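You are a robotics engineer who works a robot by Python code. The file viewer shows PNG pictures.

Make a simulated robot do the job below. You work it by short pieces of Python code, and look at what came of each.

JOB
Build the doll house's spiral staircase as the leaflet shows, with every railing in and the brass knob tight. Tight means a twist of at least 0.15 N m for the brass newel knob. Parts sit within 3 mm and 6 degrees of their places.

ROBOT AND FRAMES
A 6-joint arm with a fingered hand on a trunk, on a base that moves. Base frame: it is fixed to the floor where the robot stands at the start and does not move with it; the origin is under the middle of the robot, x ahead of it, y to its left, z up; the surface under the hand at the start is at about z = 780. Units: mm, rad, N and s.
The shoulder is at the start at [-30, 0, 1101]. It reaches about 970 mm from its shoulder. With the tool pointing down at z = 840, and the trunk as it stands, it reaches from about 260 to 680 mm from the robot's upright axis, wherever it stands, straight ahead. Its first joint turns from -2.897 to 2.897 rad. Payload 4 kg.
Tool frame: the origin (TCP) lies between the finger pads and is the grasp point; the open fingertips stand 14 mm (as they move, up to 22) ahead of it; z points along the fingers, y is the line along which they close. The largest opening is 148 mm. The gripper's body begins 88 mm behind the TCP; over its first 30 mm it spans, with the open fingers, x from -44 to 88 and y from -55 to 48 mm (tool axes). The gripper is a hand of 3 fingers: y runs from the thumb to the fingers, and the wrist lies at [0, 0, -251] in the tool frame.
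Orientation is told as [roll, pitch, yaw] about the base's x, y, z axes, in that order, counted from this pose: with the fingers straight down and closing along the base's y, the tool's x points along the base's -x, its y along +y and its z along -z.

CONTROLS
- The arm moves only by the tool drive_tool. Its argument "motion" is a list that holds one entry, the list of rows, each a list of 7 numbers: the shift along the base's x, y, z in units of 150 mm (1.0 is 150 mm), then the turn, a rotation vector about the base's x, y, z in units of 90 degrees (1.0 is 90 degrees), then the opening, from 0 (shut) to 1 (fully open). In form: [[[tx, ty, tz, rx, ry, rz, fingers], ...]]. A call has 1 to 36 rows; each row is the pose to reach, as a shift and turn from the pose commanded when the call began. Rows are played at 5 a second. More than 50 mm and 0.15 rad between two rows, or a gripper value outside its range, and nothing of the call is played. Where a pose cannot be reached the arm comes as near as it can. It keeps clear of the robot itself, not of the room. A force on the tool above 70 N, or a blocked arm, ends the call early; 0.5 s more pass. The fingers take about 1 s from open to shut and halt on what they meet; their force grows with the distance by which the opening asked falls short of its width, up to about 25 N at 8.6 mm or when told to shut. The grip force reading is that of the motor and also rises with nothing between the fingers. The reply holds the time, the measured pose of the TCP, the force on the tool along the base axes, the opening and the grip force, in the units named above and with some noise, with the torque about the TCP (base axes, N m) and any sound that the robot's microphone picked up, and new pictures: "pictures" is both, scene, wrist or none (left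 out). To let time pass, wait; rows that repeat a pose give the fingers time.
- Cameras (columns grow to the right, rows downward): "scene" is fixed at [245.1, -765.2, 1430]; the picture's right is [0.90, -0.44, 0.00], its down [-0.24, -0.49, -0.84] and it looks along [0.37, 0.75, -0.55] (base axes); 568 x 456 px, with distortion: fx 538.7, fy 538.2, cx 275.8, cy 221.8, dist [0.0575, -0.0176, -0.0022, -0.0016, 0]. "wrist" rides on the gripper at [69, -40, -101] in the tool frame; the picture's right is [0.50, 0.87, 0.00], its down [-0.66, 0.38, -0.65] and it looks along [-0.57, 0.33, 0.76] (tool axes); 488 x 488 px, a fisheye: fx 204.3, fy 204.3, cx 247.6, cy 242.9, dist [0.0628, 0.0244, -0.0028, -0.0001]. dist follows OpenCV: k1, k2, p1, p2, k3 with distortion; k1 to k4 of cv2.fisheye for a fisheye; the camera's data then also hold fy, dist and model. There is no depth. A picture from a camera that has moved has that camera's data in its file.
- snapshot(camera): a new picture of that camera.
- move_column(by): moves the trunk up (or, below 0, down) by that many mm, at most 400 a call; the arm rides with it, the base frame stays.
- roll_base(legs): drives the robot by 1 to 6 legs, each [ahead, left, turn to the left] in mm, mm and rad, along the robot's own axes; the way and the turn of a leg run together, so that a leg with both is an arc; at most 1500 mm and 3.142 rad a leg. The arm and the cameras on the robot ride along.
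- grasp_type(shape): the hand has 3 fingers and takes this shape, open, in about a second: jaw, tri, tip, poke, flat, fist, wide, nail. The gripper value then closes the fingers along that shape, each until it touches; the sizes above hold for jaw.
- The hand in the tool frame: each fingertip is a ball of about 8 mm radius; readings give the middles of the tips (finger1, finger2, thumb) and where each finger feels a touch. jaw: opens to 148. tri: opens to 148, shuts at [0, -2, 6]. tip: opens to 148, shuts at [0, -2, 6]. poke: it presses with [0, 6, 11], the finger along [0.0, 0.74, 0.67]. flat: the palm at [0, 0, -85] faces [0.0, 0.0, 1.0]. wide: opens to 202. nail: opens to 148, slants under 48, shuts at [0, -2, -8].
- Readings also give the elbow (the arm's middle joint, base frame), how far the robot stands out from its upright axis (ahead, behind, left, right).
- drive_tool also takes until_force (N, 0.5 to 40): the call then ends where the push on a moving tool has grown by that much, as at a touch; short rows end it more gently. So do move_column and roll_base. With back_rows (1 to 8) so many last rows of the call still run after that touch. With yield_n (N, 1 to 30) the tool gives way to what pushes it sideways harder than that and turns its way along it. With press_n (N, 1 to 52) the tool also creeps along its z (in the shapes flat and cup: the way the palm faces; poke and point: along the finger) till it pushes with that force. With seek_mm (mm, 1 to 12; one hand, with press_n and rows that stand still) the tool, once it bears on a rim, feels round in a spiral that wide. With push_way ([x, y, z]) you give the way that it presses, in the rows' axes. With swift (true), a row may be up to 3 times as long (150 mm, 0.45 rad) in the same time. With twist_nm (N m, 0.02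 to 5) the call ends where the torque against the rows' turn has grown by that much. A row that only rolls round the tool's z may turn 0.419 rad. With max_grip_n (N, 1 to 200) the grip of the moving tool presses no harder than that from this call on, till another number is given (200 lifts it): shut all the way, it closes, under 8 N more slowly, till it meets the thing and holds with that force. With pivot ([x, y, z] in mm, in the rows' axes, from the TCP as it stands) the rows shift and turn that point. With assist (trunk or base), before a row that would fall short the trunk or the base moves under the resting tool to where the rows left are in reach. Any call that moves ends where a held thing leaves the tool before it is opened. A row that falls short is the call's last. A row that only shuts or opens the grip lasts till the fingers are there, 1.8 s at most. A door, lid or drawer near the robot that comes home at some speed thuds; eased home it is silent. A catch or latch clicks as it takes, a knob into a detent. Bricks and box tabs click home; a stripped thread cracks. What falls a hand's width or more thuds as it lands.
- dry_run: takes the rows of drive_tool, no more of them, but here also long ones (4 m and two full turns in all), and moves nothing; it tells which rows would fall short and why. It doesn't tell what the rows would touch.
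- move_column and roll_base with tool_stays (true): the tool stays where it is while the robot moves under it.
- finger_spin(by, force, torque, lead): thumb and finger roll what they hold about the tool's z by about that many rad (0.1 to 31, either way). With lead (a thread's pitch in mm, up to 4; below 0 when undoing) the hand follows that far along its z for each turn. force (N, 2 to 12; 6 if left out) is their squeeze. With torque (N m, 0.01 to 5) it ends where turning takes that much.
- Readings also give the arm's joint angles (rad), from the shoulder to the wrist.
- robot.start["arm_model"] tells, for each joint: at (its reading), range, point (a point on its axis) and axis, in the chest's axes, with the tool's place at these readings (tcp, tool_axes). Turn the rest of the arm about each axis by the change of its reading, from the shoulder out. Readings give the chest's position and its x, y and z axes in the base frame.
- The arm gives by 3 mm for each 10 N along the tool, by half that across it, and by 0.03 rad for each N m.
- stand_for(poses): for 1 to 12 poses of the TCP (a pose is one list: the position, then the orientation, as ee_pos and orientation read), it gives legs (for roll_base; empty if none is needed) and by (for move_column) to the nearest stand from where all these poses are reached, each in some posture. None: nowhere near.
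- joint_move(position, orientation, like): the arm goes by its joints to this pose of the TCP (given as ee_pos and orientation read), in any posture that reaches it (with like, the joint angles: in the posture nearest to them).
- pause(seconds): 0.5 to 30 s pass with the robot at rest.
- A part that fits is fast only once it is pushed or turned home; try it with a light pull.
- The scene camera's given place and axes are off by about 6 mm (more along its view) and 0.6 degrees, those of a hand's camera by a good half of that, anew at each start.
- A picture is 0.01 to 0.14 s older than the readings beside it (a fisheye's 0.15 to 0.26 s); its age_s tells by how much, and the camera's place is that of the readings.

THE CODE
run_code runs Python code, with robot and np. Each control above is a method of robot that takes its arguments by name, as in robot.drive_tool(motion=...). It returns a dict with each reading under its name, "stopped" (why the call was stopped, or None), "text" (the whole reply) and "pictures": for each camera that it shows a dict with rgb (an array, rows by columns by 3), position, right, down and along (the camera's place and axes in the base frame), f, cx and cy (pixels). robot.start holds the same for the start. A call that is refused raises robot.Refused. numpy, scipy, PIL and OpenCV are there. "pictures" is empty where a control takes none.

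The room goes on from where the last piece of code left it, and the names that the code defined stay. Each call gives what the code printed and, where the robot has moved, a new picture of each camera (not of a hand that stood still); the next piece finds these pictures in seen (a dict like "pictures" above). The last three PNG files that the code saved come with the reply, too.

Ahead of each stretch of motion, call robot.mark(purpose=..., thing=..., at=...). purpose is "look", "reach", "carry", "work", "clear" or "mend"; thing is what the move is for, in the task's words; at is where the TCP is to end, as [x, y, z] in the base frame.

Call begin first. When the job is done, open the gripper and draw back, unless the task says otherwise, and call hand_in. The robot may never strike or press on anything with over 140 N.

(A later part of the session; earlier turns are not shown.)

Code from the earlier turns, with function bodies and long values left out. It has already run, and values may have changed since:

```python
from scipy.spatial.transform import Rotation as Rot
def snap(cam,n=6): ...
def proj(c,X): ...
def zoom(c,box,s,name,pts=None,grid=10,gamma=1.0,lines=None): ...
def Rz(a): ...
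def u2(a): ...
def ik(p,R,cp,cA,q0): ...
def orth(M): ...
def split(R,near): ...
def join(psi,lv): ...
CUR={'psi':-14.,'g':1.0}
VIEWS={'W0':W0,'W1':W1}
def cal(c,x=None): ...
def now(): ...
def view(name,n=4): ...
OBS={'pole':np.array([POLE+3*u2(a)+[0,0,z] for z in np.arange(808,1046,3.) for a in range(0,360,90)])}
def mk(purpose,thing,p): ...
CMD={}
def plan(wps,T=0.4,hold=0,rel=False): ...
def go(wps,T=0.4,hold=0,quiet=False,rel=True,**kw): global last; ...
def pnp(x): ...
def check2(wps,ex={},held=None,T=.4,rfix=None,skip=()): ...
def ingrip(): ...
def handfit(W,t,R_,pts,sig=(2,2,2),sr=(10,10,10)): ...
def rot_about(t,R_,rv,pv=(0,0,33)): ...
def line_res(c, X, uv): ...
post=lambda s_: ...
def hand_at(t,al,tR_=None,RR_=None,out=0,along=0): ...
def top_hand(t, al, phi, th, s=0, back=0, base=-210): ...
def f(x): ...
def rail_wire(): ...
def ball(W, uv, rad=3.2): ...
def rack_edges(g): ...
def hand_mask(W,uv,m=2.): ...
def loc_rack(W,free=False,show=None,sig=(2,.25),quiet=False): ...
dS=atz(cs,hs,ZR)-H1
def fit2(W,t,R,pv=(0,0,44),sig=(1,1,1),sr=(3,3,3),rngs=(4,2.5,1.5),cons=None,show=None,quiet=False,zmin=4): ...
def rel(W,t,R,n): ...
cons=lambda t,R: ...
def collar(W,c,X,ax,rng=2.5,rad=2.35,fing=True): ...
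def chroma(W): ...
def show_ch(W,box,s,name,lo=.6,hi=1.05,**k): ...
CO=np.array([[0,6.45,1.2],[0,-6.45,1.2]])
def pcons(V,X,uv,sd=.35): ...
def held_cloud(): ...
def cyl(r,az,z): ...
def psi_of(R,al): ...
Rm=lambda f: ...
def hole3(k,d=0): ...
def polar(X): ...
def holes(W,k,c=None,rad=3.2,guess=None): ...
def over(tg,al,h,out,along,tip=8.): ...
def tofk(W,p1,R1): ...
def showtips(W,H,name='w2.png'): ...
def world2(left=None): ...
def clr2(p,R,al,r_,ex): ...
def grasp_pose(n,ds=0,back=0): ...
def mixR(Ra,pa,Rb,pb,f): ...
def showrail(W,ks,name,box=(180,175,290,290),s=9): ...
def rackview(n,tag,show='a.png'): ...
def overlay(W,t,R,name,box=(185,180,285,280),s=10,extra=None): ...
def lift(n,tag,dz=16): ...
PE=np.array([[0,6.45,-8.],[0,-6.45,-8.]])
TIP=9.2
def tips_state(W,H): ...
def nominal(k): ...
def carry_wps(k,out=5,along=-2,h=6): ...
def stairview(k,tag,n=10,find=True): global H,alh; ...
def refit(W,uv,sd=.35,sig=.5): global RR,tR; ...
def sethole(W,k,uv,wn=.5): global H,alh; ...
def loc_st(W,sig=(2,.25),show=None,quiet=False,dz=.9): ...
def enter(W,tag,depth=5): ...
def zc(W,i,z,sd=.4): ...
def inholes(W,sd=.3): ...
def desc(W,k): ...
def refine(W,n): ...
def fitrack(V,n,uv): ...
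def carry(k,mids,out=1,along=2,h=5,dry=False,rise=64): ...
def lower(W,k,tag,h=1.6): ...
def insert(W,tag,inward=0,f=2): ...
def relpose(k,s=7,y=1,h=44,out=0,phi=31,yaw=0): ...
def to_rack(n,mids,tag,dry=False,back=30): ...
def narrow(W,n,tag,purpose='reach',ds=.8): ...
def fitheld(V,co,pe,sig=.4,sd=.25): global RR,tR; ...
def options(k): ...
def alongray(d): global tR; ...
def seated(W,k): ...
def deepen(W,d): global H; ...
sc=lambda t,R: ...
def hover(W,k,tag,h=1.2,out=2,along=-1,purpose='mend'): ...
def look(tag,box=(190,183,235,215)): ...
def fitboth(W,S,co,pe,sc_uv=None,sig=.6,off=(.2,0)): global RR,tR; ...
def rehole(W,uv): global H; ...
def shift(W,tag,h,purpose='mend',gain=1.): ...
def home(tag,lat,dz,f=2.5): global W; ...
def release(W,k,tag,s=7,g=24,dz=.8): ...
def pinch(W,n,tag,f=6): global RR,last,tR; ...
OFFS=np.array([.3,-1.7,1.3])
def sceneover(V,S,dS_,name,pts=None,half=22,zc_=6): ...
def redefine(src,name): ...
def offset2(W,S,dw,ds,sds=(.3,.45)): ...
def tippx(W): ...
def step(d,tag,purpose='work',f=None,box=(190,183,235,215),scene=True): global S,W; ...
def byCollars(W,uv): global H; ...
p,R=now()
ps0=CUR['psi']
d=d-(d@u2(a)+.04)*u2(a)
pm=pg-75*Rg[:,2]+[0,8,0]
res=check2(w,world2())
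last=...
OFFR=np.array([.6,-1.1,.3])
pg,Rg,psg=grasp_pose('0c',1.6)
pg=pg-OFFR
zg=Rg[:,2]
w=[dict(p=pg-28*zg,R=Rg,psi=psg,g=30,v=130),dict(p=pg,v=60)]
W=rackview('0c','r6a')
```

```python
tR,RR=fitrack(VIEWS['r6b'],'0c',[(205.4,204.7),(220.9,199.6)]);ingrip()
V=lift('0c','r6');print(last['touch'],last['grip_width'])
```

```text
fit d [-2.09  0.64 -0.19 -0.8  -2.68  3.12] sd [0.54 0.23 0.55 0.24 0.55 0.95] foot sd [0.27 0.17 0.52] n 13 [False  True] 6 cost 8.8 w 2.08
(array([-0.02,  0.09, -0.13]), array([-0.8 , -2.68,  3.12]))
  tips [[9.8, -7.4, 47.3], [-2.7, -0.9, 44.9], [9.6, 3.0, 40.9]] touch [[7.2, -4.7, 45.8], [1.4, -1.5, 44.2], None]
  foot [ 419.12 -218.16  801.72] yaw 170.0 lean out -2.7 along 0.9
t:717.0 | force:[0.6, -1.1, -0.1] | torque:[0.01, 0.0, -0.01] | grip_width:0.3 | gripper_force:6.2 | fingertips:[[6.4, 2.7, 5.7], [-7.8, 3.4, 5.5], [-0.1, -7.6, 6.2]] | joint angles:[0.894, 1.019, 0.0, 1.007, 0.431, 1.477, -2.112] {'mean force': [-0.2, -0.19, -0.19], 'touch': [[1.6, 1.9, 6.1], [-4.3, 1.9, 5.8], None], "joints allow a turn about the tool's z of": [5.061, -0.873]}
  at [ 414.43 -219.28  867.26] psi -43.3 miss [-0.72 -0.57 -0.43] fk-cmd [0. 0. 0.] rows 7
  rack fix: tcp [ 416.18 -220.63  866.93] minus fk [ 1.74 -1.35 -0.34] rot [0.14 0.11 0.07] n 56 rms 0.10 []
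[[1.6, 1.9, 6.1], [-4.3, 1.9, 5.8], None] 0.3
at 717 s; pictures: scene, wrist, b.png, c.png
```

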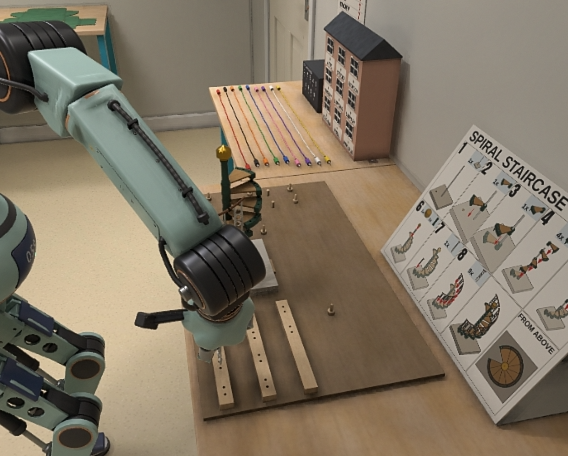

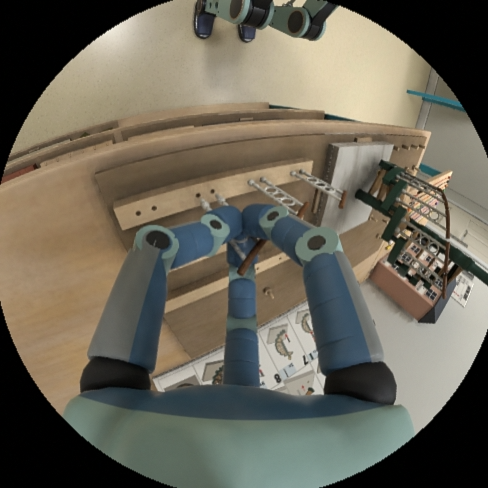

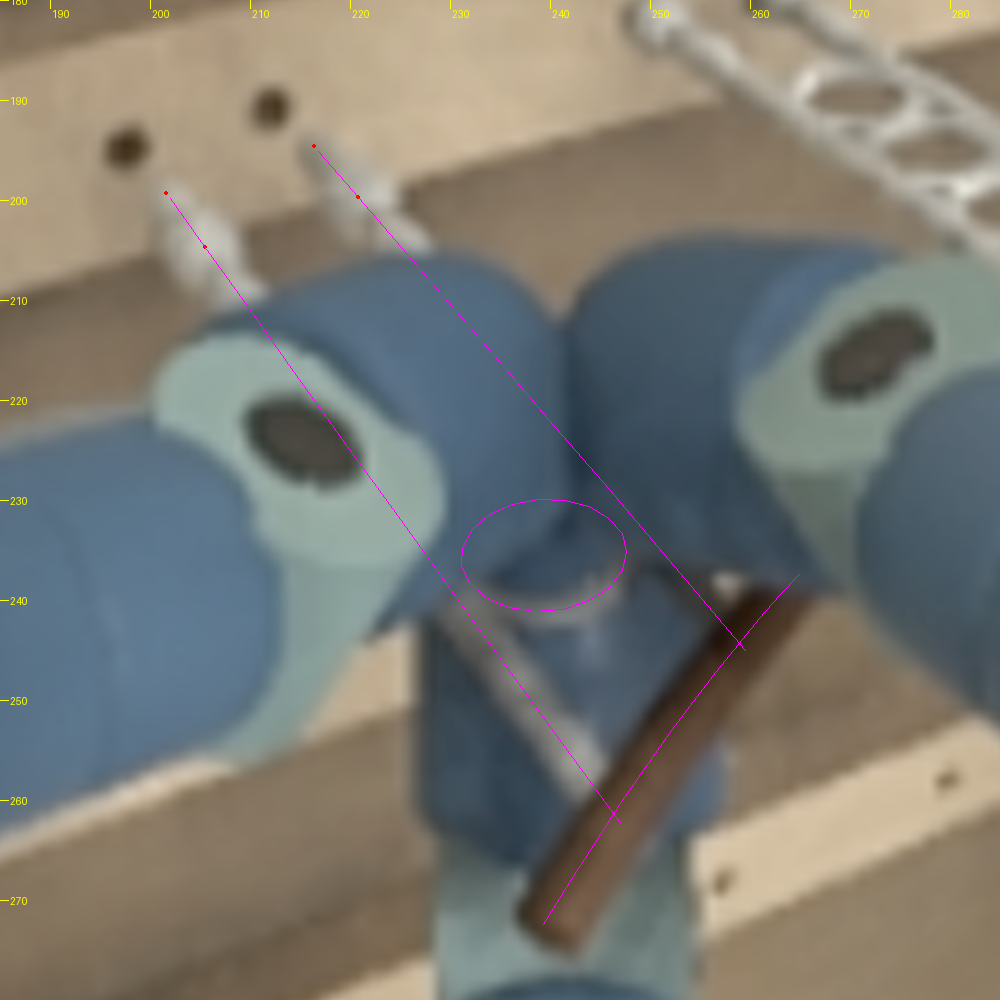

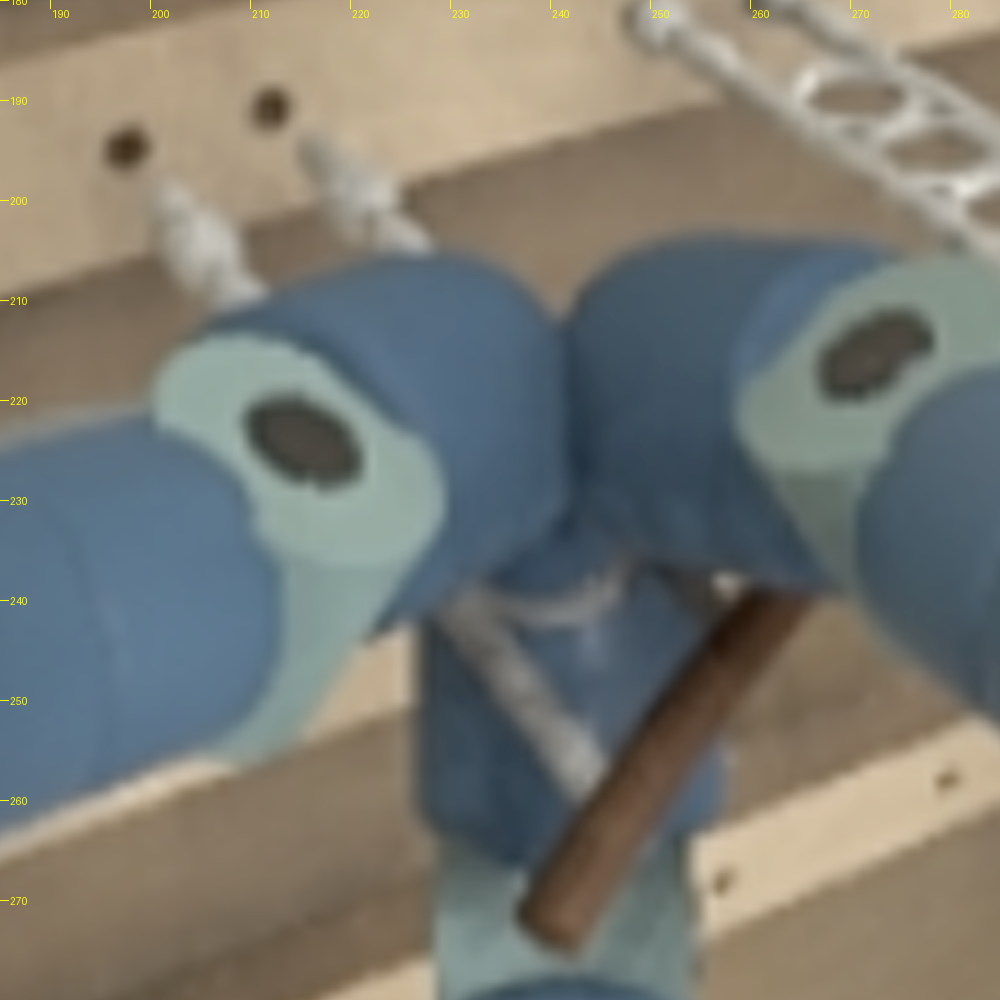

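```python
print(CO,PE,TIP)
t00=tR.copy()
fitheld(V,[(205.6,204.7),(221.0,199.4)],[(202.0,199.7),(216.6,194.9)],sig=.4);ingrip();print(tR,tR-t00)
overlay(V,tR,RR,'c.png',box=(190,183,235,215),s=22)
S=snap('scene',16);sceneover(V,S,dS,'s.png',half=16)
options(6)
print(nominal(6), OFFS, dS)
```

```text
[[ 0.    6.45  1.2 ]
 [ 0.   -6.45  1.2 ]] [[ 0.    6.45 -8.  ]
 [ 0.   -6.45 -8.  ]] 9.2
fit d [-0.06  0.02  0.23 -0.15 -0.08  1.61] sd [0.3  0.13 0.26 0.12 0.23 0.76] foot sd [0.22 0.12 0.26] n 13 [False  True] 6 cost 5.1 w 2.07
  tips [[9.6, -7.7, 47.0], [-2.6, -0.9, 44.7], [9.7, 2.7, 40.7]] touch [[6.0, -4.9, 45.4], [1.1, -1.7, 44.4], None]
  foot [ 418.57 -218.29  817.54] yaw 171.5 lean out -2.6 along 1.6
[-14.98 -18.44  43.89] [ 0.1   0.17 -0.16]
-1 0 {'R5': (1.2, 1)} -574.4 [ 3.89 28.64] [-0.33  1.47  2.88]
1 0 {'R5': (3.1, 1)} -573.9 [ 5.65 28.64] [-0.31  1.51  2.85]
1 2 {'R5': (4.2, 1)} -573.9 [ 5.63 30.64] [-0.33  1.54  2.86]
3 2 {'R5': (6.0, 1)} -573.4 [ 7.35 30.64] [-0.32  1.58  2.83]
(array([549.19, -52.83, 934.2 ]), np.float64(297.99350923601526)) [ 0.3 -1.7  1.3] [-0.45  3.78  0.  ]
at 717 s; pictures: c.png, s.png
```

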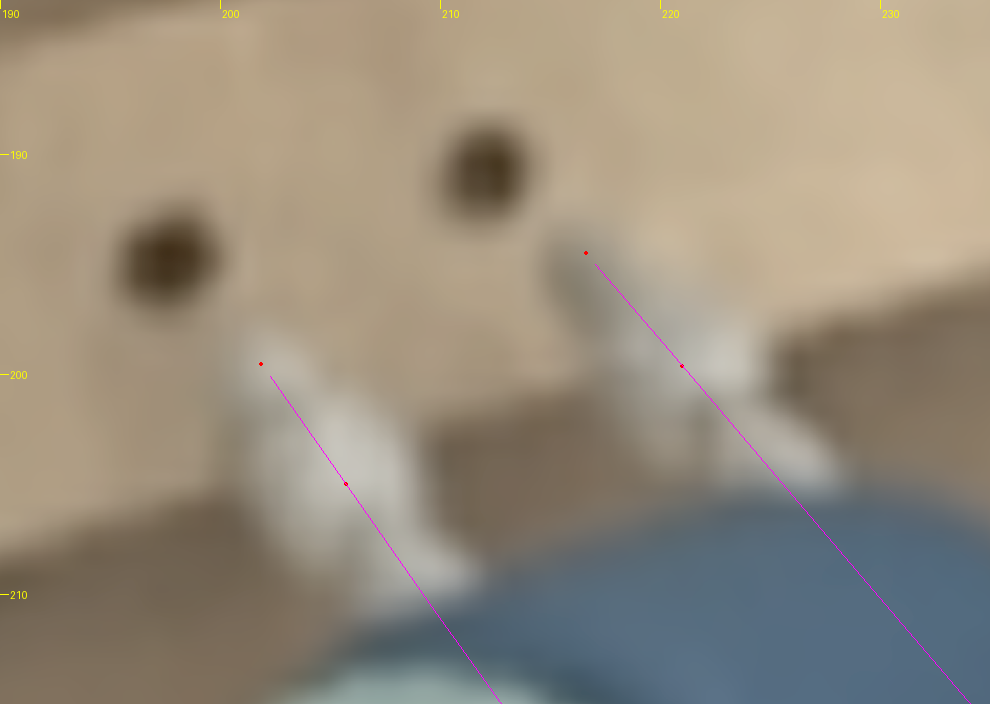

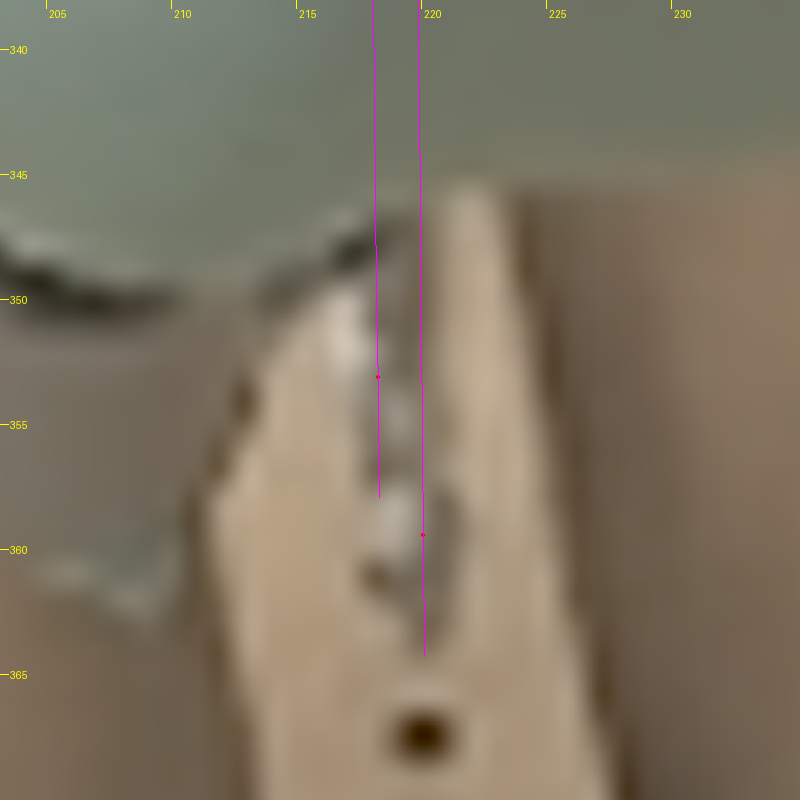

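```python
def carryA(k,mids,out=2,along=2,rise=60,pre=(30,14,30),dry=True,w=.73):
    p,R,ps0,p1,R1,ps1,er,et=carry_wps(k,out=out,along=along,h=5)
    wps=[dict(p=p+[0,0,rise],v=150)]+[dict(p=np.array(q,float),v=v_,w=w,**mixR(R,ps0,R1,ps1,f)) for q,f,v_ in mids]+[dict(p=p1+pre[0]*er+pre[1]*et+[0,0,pre[2]],v=120,w=w,**mixR(R,ps0,R1,ps1,1))]
    print('end',wps[-1]['p'],ps0,ps1)
    res=check2(wps,world2(),held=held_cloud(),rfix=9)
    rows,o=plan(wps,hold=2);print(len(rows))
    if dry:
        d=robot.dry_run(motion=[rows[:36]]);print(d['text']);return wps
    mk('carry','railing',p1-[0,0,14]);go(wps,hold=2);return wps
wps=carryA(6,[((450,-225,1000),.2,200),((540,-200,1030),.6,200),((570,-140,1030),.9,200)])
rows,o=plan(wps)
q=np.array(last['joint angles'])
for oo in o[::2]:
    q,e=ik(oo[:3],join(oo[3],oo[4:7]),np.array(last['chest position']),orth(np.array(last['chest axes'])),q);print(oo[:4].round(0),q.round(2),round(float(e),1))
```

```text
end [ 581.22  -77.26 1026.32] -43.340844534010785 -275.6555475494604
rows 36 {} J5 -0.46..0.69 J6min 0.51 J7 -2.11..2.77 J4min 0.82 err 0.0 maxdq 0.29
38
would fall short: row 28, 29, 30, 31, 32, 33, 34, 35, 36 (row 28: joint 5 at its end (1 is at the shoulder); short by 3.0 mm and 2.932 rad; another posture of the arm reaches the last pose; with assist the robot looks for a place from which the rows are in reach)
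fingertips at the last pose, as now bent (base frame): [[578.0, -84.0, 1024.0], [578.0, -70.0, 1022.0], [588.0, -79.0, 1018.0]]
[ 414. -219.  875.  -43.] [ 0.9   1.01  0.    1.01  0.43  1.49 -2.11] 0.0
[ 416. -219.  921.  -45.] [ 0.91  0.93  0.    1.02  0.43  1.54 -2.06] 0.0
[ 425. -221.  949.  -57.] [ 0.92  0.83  0.    1.13  0.5   1.45 -1.9 ] 0.0
[ 436. -223.  972.  -72.] [ 0.93  0.74  0.    1.24  0.58  1.34 -1.72] 0.0
[ 447. -224.  994.  -86.] [ 0.95  0.66  0.    1.34  0.67  1.24 -1.54] 0.0
[ 461. -222. 1004. -101.] [ 0.91  0.58  0.    1.43  0.67  1.11 -1.28] 0.0
[ 475. -218. 1008. -116.] [ 0.85  0.51  0.    1.5   0.6   0.96 -0.96] 0.0
[ 489. -214. 1013. -130.] [ 0.78  0.46  0.    1.56  0.5   0.82 -0.61] 0.0
[ 504. -210. 1018. -145.] [ 0.71  0.41  0.    1.61  0.36  0.69 -0.21] 0.0
[ 518. -206. 1023. -160.] [0.63 0.38 0.   1.64 0.15 0.58 0.26] 0.0
[ 532. -202. 1027. -174.] [ 0.55  0.37  0.    1.67 -0.15  0.51  0.82] 0.0
[ 543. -194. 1030. -189.] [ 0.48  0.39  0.    1.63 -0.37  0.59  1.29] 0.0
[ 549. -182. 1030. -204.] [ 0.43  0.44  0.    1.52 -0.4   0.79  1.58] 0.0
[ 555. -170. 1030. -218.] [ 0.38  0.51  0.    1.39 -0.43  1.    1.84] 0.0
[ 561. -157. 1030. -233.] [ 0.33  0.59  0.    1.24 -0.44  1.2   2.09] 0.0
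[ 568. -144. 1030. -247.] [ 0.3   0.68  0.    1.08 -0.46  1.4   2.32] 0.0
[ 574. -115. 1029. -262.] [ 0.26  0.76  0.    0.94 -0.41  1.59  2.54] 0.0
[ 580.  -82. 1027. -274.] [ 0.24  0.82  0.    0.83 -0.35  1.73  2.74] 0.0
at 717 s; pictures: scene, wrist
```

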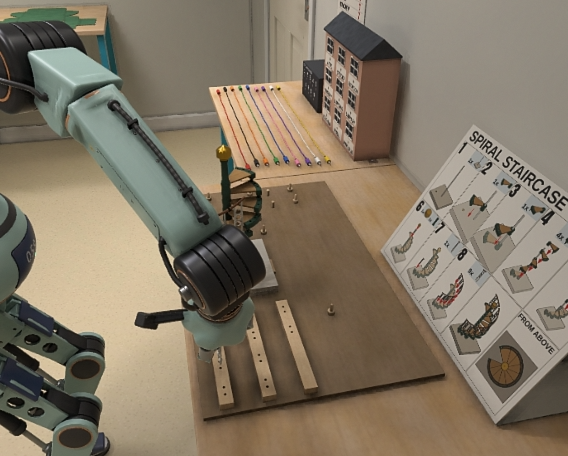

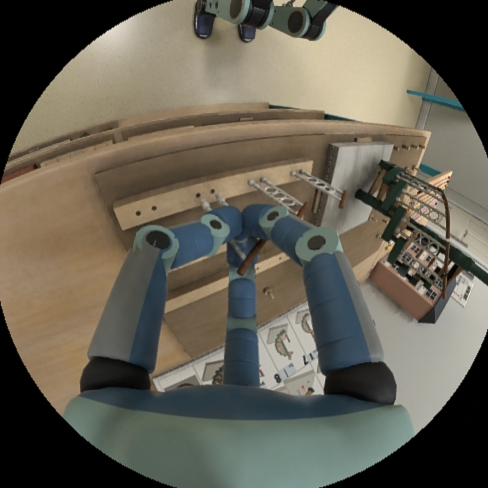

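```python
_plan0=plan
def plan(wps,T=0.4,hold=0,rel=False):
    rows,out=_plan0(wps,T,hold,rel);prev=np.zeros(3)
    for r_ in rows:
        v=np.array(r_[3:6]);n=np.linalg.norm(v)
        if n>1e-6:
            alt=v*(1-4/n)
            if np.linalg.norm(alt-prev)<np.linalg.norm(v-prev): v=alt
        r_[3:6]=[float(x) for x in v];prev=v
    return rows,out
wps=carryA(6,[((450,-225,1000),.22,200),((540,-200,1030),.6,200),((570,-140,1030),.85,200)],w=.735,rise=55)
rows,o=plan(wps,hold=0)
R_=[Rot.from_rotvec(np.array(r[3:6])*np.pi/2) for r in rows]
print([round((a*b.inv()).magnitude(),3) for a,b in zip(R_[1:],R_[:-1])])
print([round(np.linalg.norm(np.array(a[3:6])-b[3:6])*np.pi/2,3) for a,b in zip(rows[1:],rows[:-1])])
```

```text
end [ 581.22  -77.26 1026.32] -43.340844534010785 -275.6555475494604
rows 35 {} J5 -0.50..0.71 J6min 0.51 J7 -2.11..2.77 J4min 0.82 err 0.0 maxdq 0.30
37
every row is in reach
fingertips at the last pose, as now bent (base frame): [[578.0, -84.0, 1024.0], [578.0, -70.0, 1022.0], [588.0, -79.0, 1018.0]]
[0.001, 0.045, 0.107, 0.132, 0.132, 0.132, 0.132, 0.131, 0.128, 0.133, 0.136, 0.135, 0.135, 0.135, 0.135, 0.135, 0.135, 0.135, 0.136, 0.133, 0.128, 0.131, 0.132, 0.132, 0.132, 0.132, 0.132, 0.13, 0.128, 0.129, 0.13, 0.13, 0.096, 0.034]
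[np.float64(0.001), np.float64(0.045), np.float64(0.107), np.float64(0.132), np.float64(0.132), np.float64(0.132), np.float64(0.132), np.float64(0.131), np.float64(0.128), np.float64(0.133), np.float64(0.136), np.float64(0.136), np.float64(0.136), np.float64(0.135), np.float64(0.136), np.float64(0.136), np.float64(0.136), np.float64(0.137), np.float64(0.138), np.float64(0.136), np.float64(0.128), np.float64(0.133), np.float64(0.133), np.float64(0.132), np.float64(0.132), np.float64(0.132), np.float64(0.134), np.float64(0.132), np.float64(0.128), np.float64(0.131), np.float64(0.13), np.float64(0.13), np.float64(0.098), np.float64(0.035)]
at 717 s; pictures: scene, wrist
```

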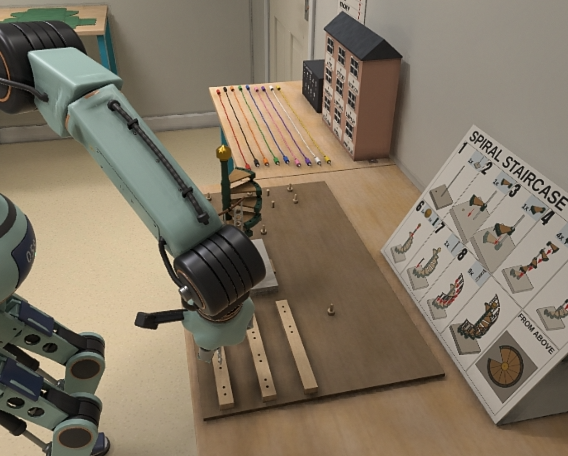

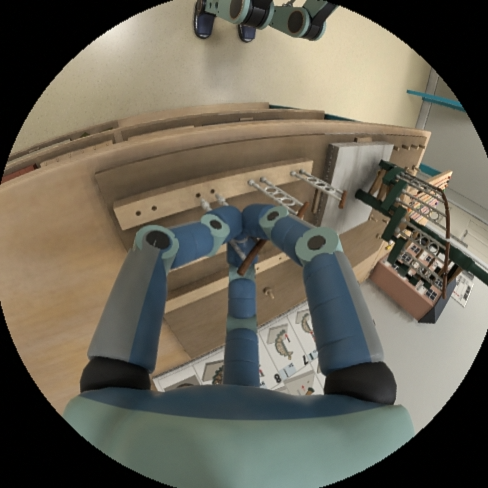

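```python
print({k:(v.min(0).round(0).tolist(),v.max(0).round(0).tolist()) for k,v in OBS.items() if k[0]!='s'})
p,R,ps0,p1,R1,ps1,er,et=carry_wps(6,out=2,along=2,h=5)
mk('carry','railing',p1-[0,0,14]);r=go(wps,hold=1)
W=view('k6p',10);loc_st(W,show='a.png');overlay(W,tR,RR,'b.png',extra=proj(W['cw'],hole3(6)))
```

```text
{'leaflet': ([722.0, -509.0, 795.0], [961.0, -74.0, 1048.0]), 'pegs': ([478.0, 85.0, 791.0], [773.0, 282.0, 812.0])}
t:724.5 | force:[0.5, -0.7, 0.4] | torque:[0.02, -0.03, -0.02] | grip_width:0.6 | gripper_force:6.6 | fingertips:[[5.8, 2.7, 6.0], [-7.8, 3.4, 5.5], [-0.8, -8.0, 5.2]] | joint angles:[0.234, 0.827, 0.0, 0.812, -0.335, 1.756, 2.761] {'touch': [[1.3, 1.7, 5.4], [-3.8, 1.4, 5.5], None], "joints allow a turn about the tool's z of": [0.175, -5.76]}
  at [ 582.04  -77.65 1028.34] psi -275.4 miss [ 0.82 -0.39  2.01] fk-cmd [ 0.82 -0.39  2.01] rows 36
  stair fix: tcp [ 585.34  -78.62 1028.99] minus fk [ 3.3  -0.97  0.65] rot [-0.23  0.14  0.19] n [36 36  4  0] rms 0.11
at 725 s; pictures: scene, wrist, a.png, b.png
```

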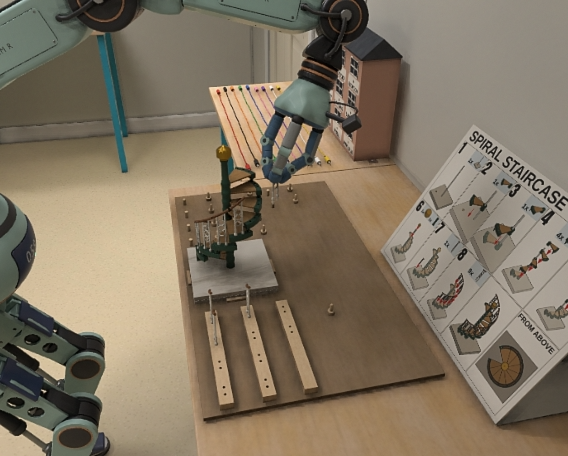

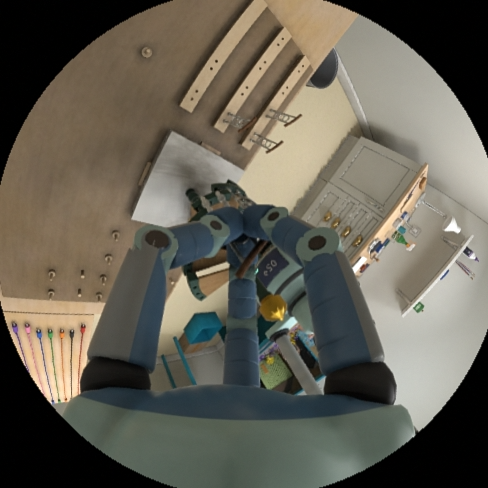

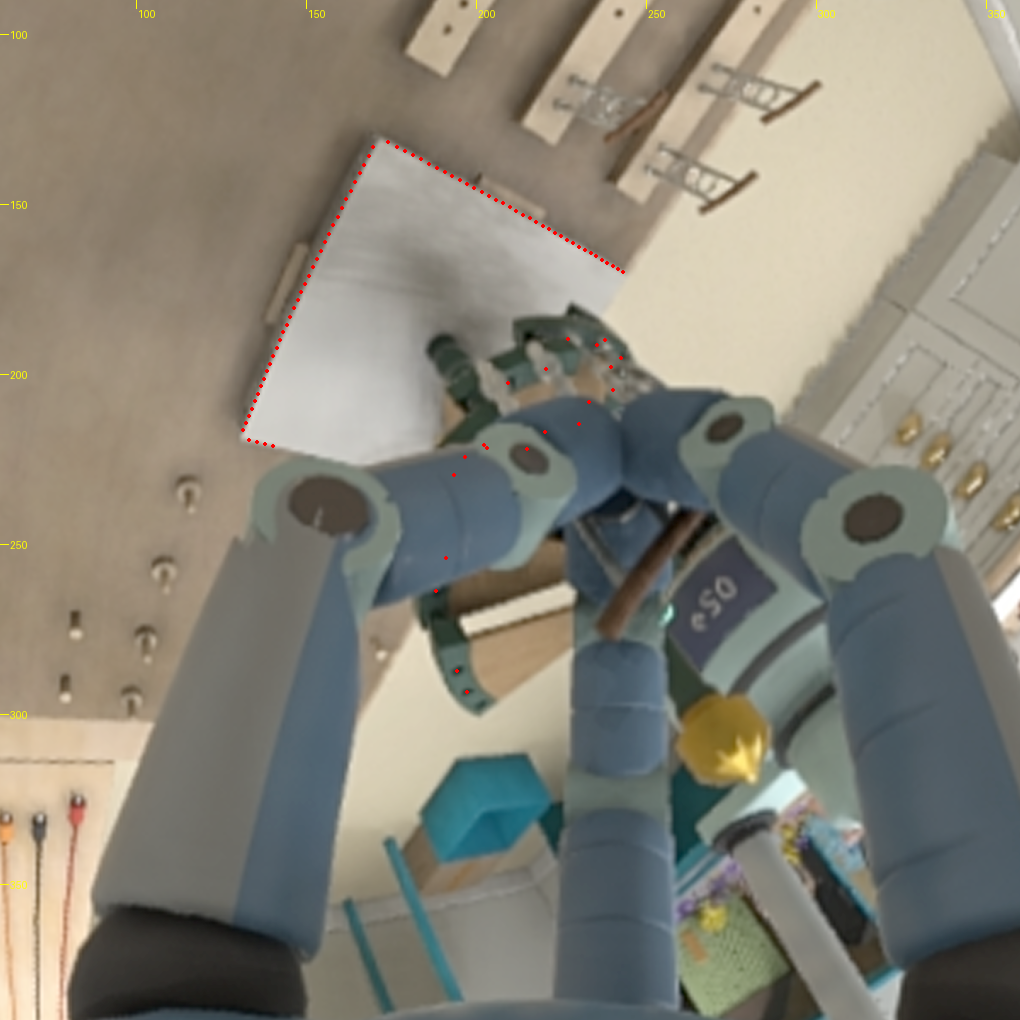

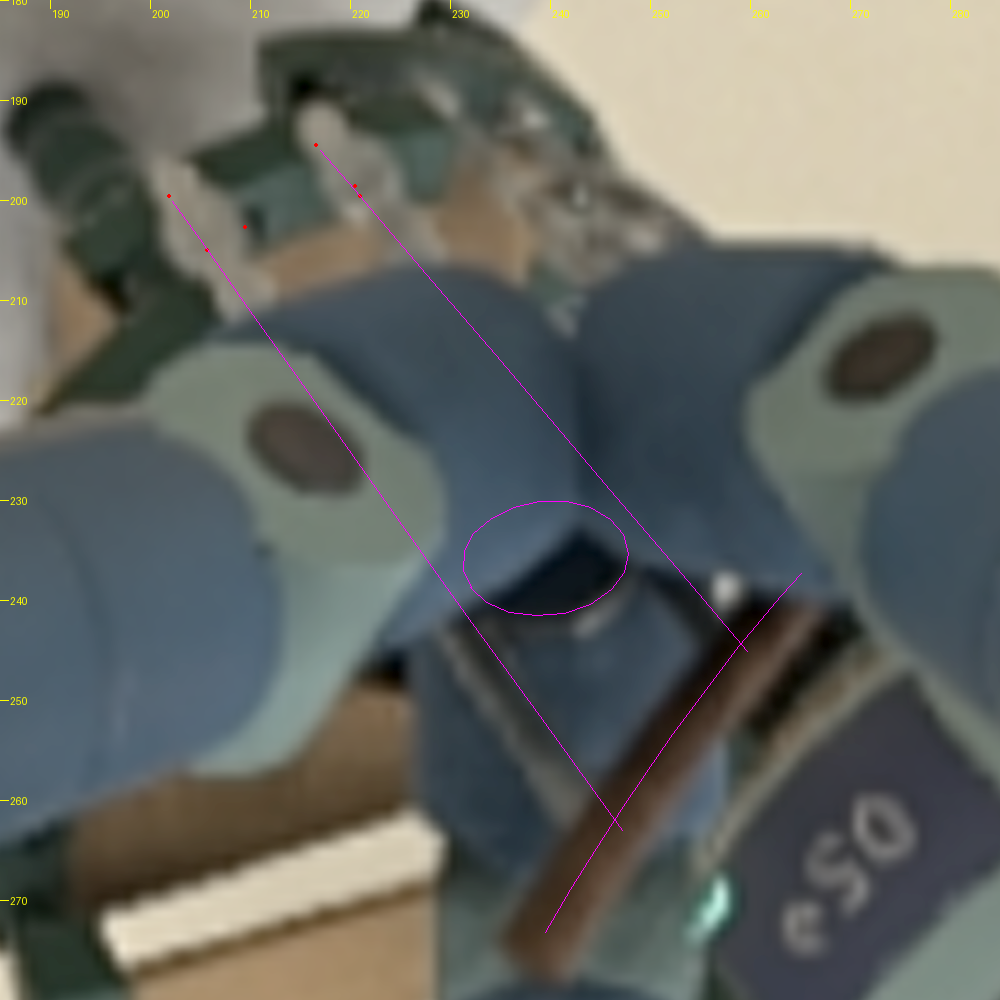

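```python
zoom(W,(190,183,235,215),22,'c.png',gamma=.7,grid=5);S=snap('scene',16);sceneover(W,S,np.zeros(3),'s.png',half=16)
```

```text
at 725 s; pictures: c.png, s.png
```

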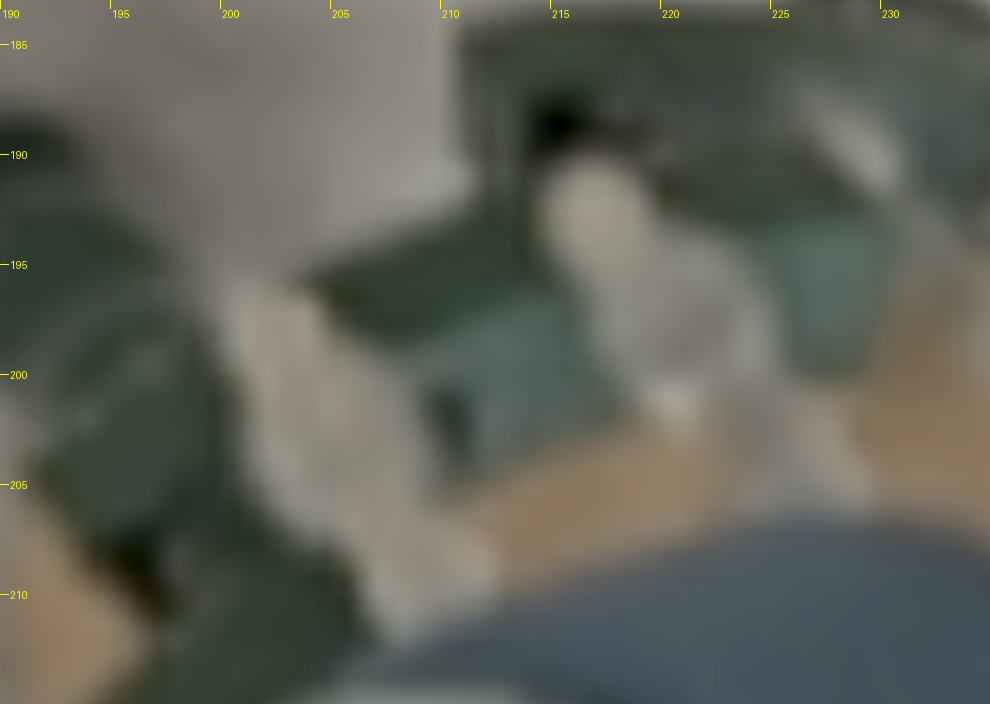

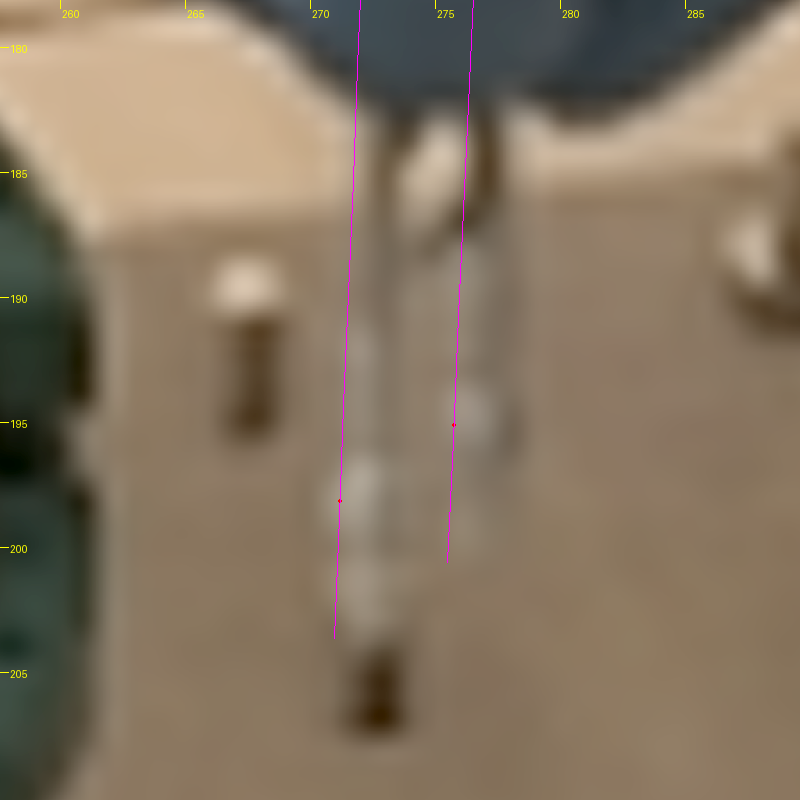

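```python
tg,alh=nominal(6);H=tg+(CO-[0,0,1.2])@Rz(alh).T
t00=tR.copy()
fitboth(W,S,[(205.4,203.3),(221.2,197.9)],[(202.3,197.8),(217.2,192.7)],sig=.8);print(tR-t00);ingrip()
overlay(W,tR,RR,'b.png');sceneover(W,S,np.zeros(3),'s.png',half=16);options(6)
```

```text
fit d [-0.29  0.78  0.52 -1.34 -2.61 -1.29] sd [0.63 0.21 0.52 0.16 0.44 1.01] foot sd [0.41 0.21 0.49] n 12 [False  True] 1 cost 14.1 w 1.9
  tips-holes (out,along,up) [[33.98, 17.47, 36.52], [33.8, 17.49, 37.17]] lean out -0.9 along 2.9
[ 1.63 -0.47 -0.52]
  tips [[9.7, -8.2, 45.5], [-2.2, -1.7, 44.2], [9.5, 3.4, 40.4]] touch [[6.4, -4.9, 44.9], [2.2, -2.2, 43.9], None]
  foot [577.34 -73.18 979.61] yaw 297.1 lean out -0.8 along 3.2
-1 0 {'R5': (1.8, 1)} -572.3 [ 5.58 27.45] [-0.3   1.48  2.81]
1 0 {'R5': (3.7, 1)} -571.9 [ 7.35 27.45] [-0.28  1.53  2.78]
1 2 {'R5': (4.6, 1)} -572.0 [ 7.33 29.43] [-0.3   1.56  2.8 ]
3 2 {'R5': (6.5, 1)} -571.4 [ 9.07 29.43] [-0.29  1.6   2.77]
at 725 s; pictures: b.png, s.png
```

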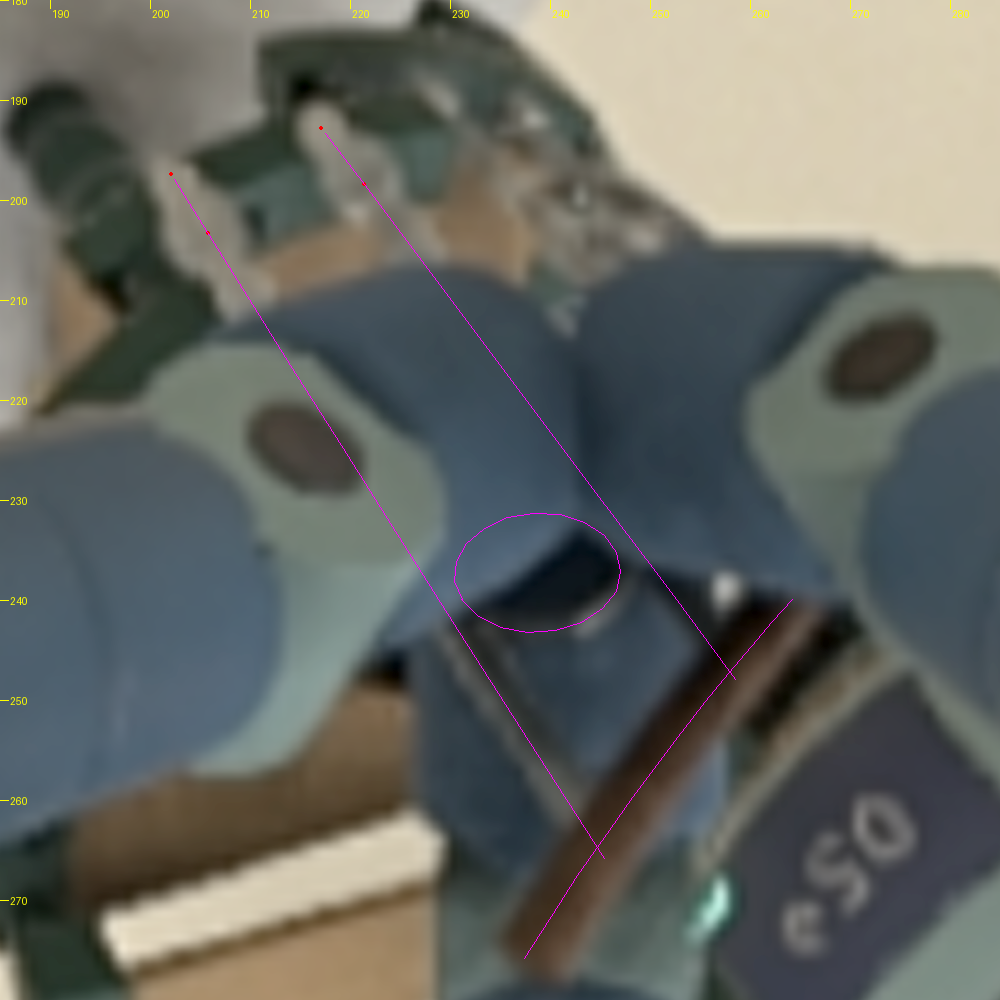

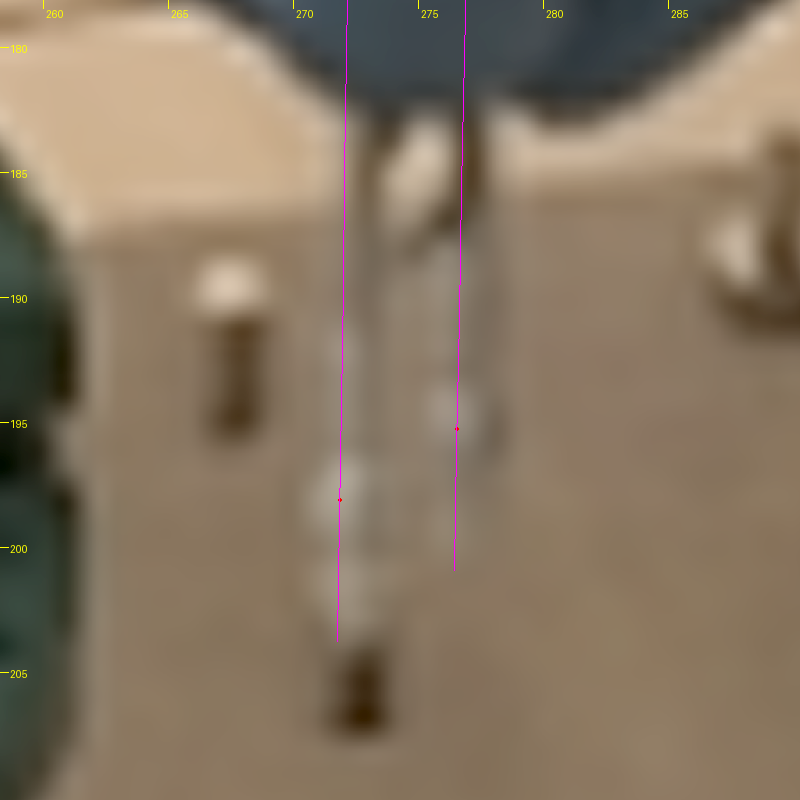

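```python
def approach(W,k,out=1.5,along=2,h=4,dry=False):
    tg,al=nominal(k);pa,Ra=over(tg,al,h,out,along,TIP);p1,R1=tofk(W,pa,Ra);er,et=u2(al),u2(al+90);ps1=split(R1,CUR['psi'])[0]
    mkw=lambda p1,R1:[dict(p=p1+10*er+[0,0,17]-0*et,R=R1,psi=ps1,v=110),dict(p=p1+2*er+[0,0,6]-.5*et,v=55),dict(p=p1,v=35)]
    res=check2(mkw(pa,Ra),world2(),held=held_cloud(),rfix=9)
    if dry or min([v[0] for kk,v in res.items() if kk!=f's{k}']+[9])<1.5: print('not run');return None
    mk('carry','railing',p1-[0,0,h+TIP]);go(mkw(p1,R1),hold=2);return stairview(k,f'k{k}a')
W2=approach(W,6)
if W2: W=W2;S=snap('scene',16);sceneover(W,S,np.zeros(3),'s.png',H,half=12)
```

```text
rows 6 {'s7': (4.2, 5.0, 182), 's6': (0.4, 5.0, 177), 'R5': (7.6, 5.0, 219)} J5 -0.33..-0.30 J6min 1.60 J7 2.76..2.78 J4min 0.85 err 0.0 maxdq 0.09
t:726.4 | force:[0.2, 0.1, -0.5] | torque:[-0.03, -0.02, 0.04] | grip_width:1.1 | gripper_force:6.4 | fingertips:[[6.9, 4.2, 5.8], [-8.1, 5.0, 5.2], [-0.8, -8.0, 5.2]] | joint angles:[0.236, 0.73, 0.0, 1.098, -0.302, 1.593, 2.794] {'mean force': [0.2, 0.12, 0.0], 'touch': [[1.7, 2.6, 5.7], [-4.1, 2.6, 6.1], [-1.2, -3.3, 6.1]], "joints allow a turn about the tool's z of": [0.175, -5.76]}
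  at [551.48 -57.27 994.79] psi -274.3 miss [ 0.51  1.1  -0.6 ] fk-cmd [1.33 0.71 1.41] rows 8
  stair fix: tcp [554.66 -58.44 995.49] minus fk [ 3.18 -1.17  0.7 ] rot [-0.24  0.06  0.19] n [36 36 12  0] rms 0.12
  holes 6 [[56.65, 4.59], [56.8, -8.53]] sep 12.96 al 300.1
  tips-holes (out,along,up) [[-0.07, -0.87, 3.35], [-0.58, -0.8, 3.84]] lean out 1.4 along 2.1
at 726 s; pictures: scene, wrist, b.png, c.png, s.png
```

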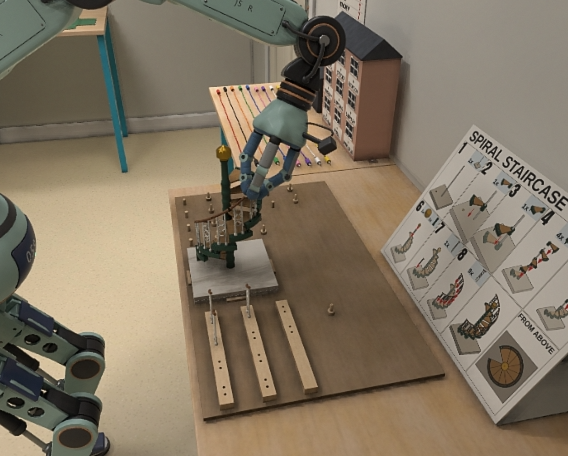

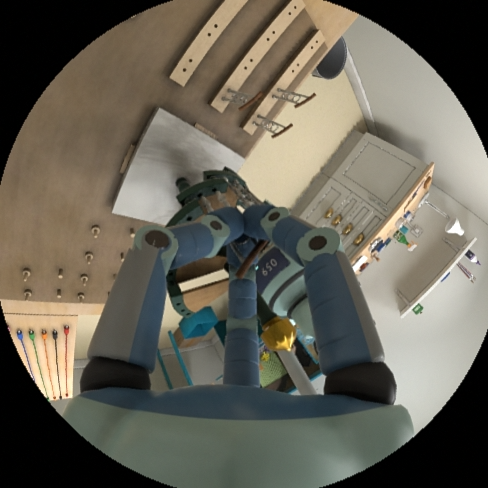

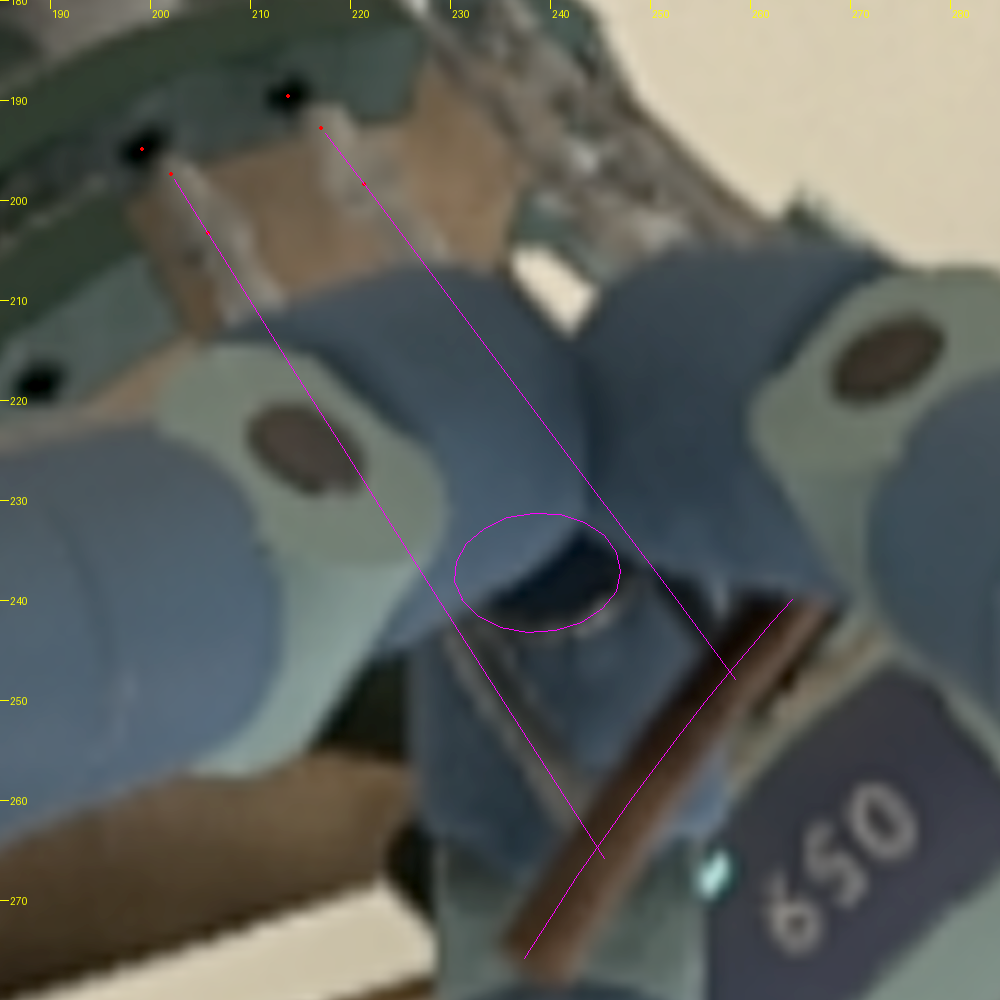

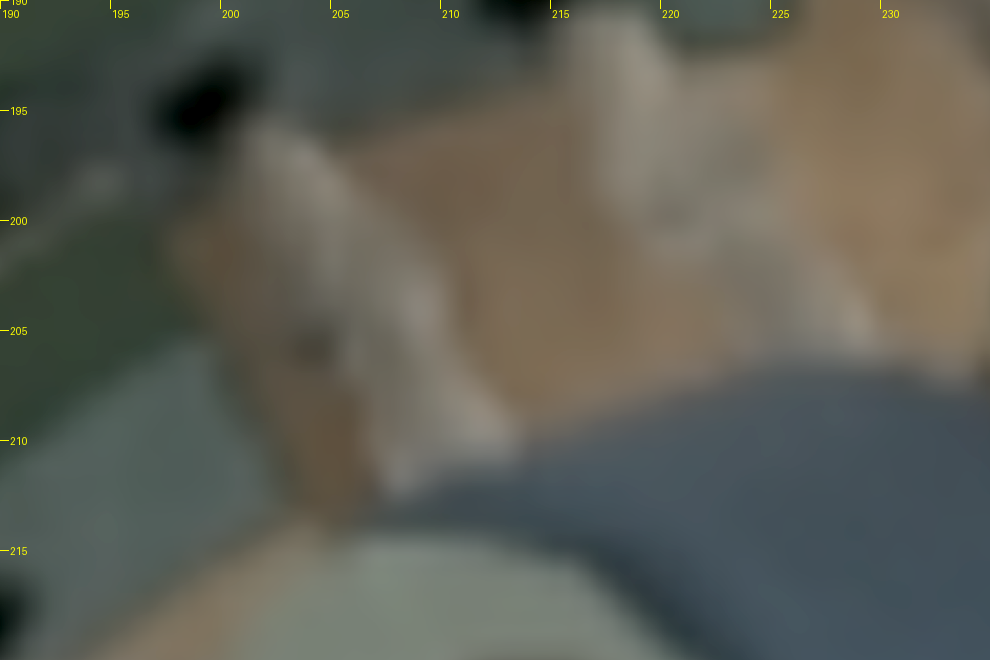

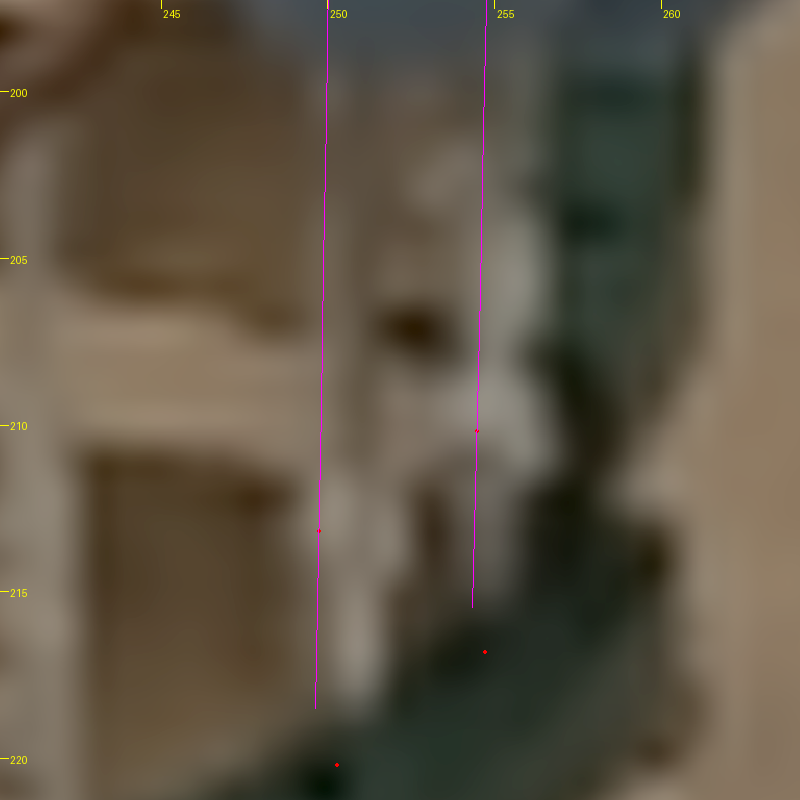

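```python
zoom(W,(190,183,235,215),22,'c.png',gamma=.6,grid=5)
zoom(S,(243,206,261,224),45,'s.png',gamma=.55,grid=2)
print(proj(W['cw'],H),proj(cal(S),H))
print((W['cw']['position']-H.mean(0))@Rz(alh))
```

```text
[[199.17 194.87]
 [213.78 189.57]] [[254.72 216.79]
 [250.26 220.18]]
[ 95.48  36.52 136.07]
at 726 s; pictures: c.png, s.png
```

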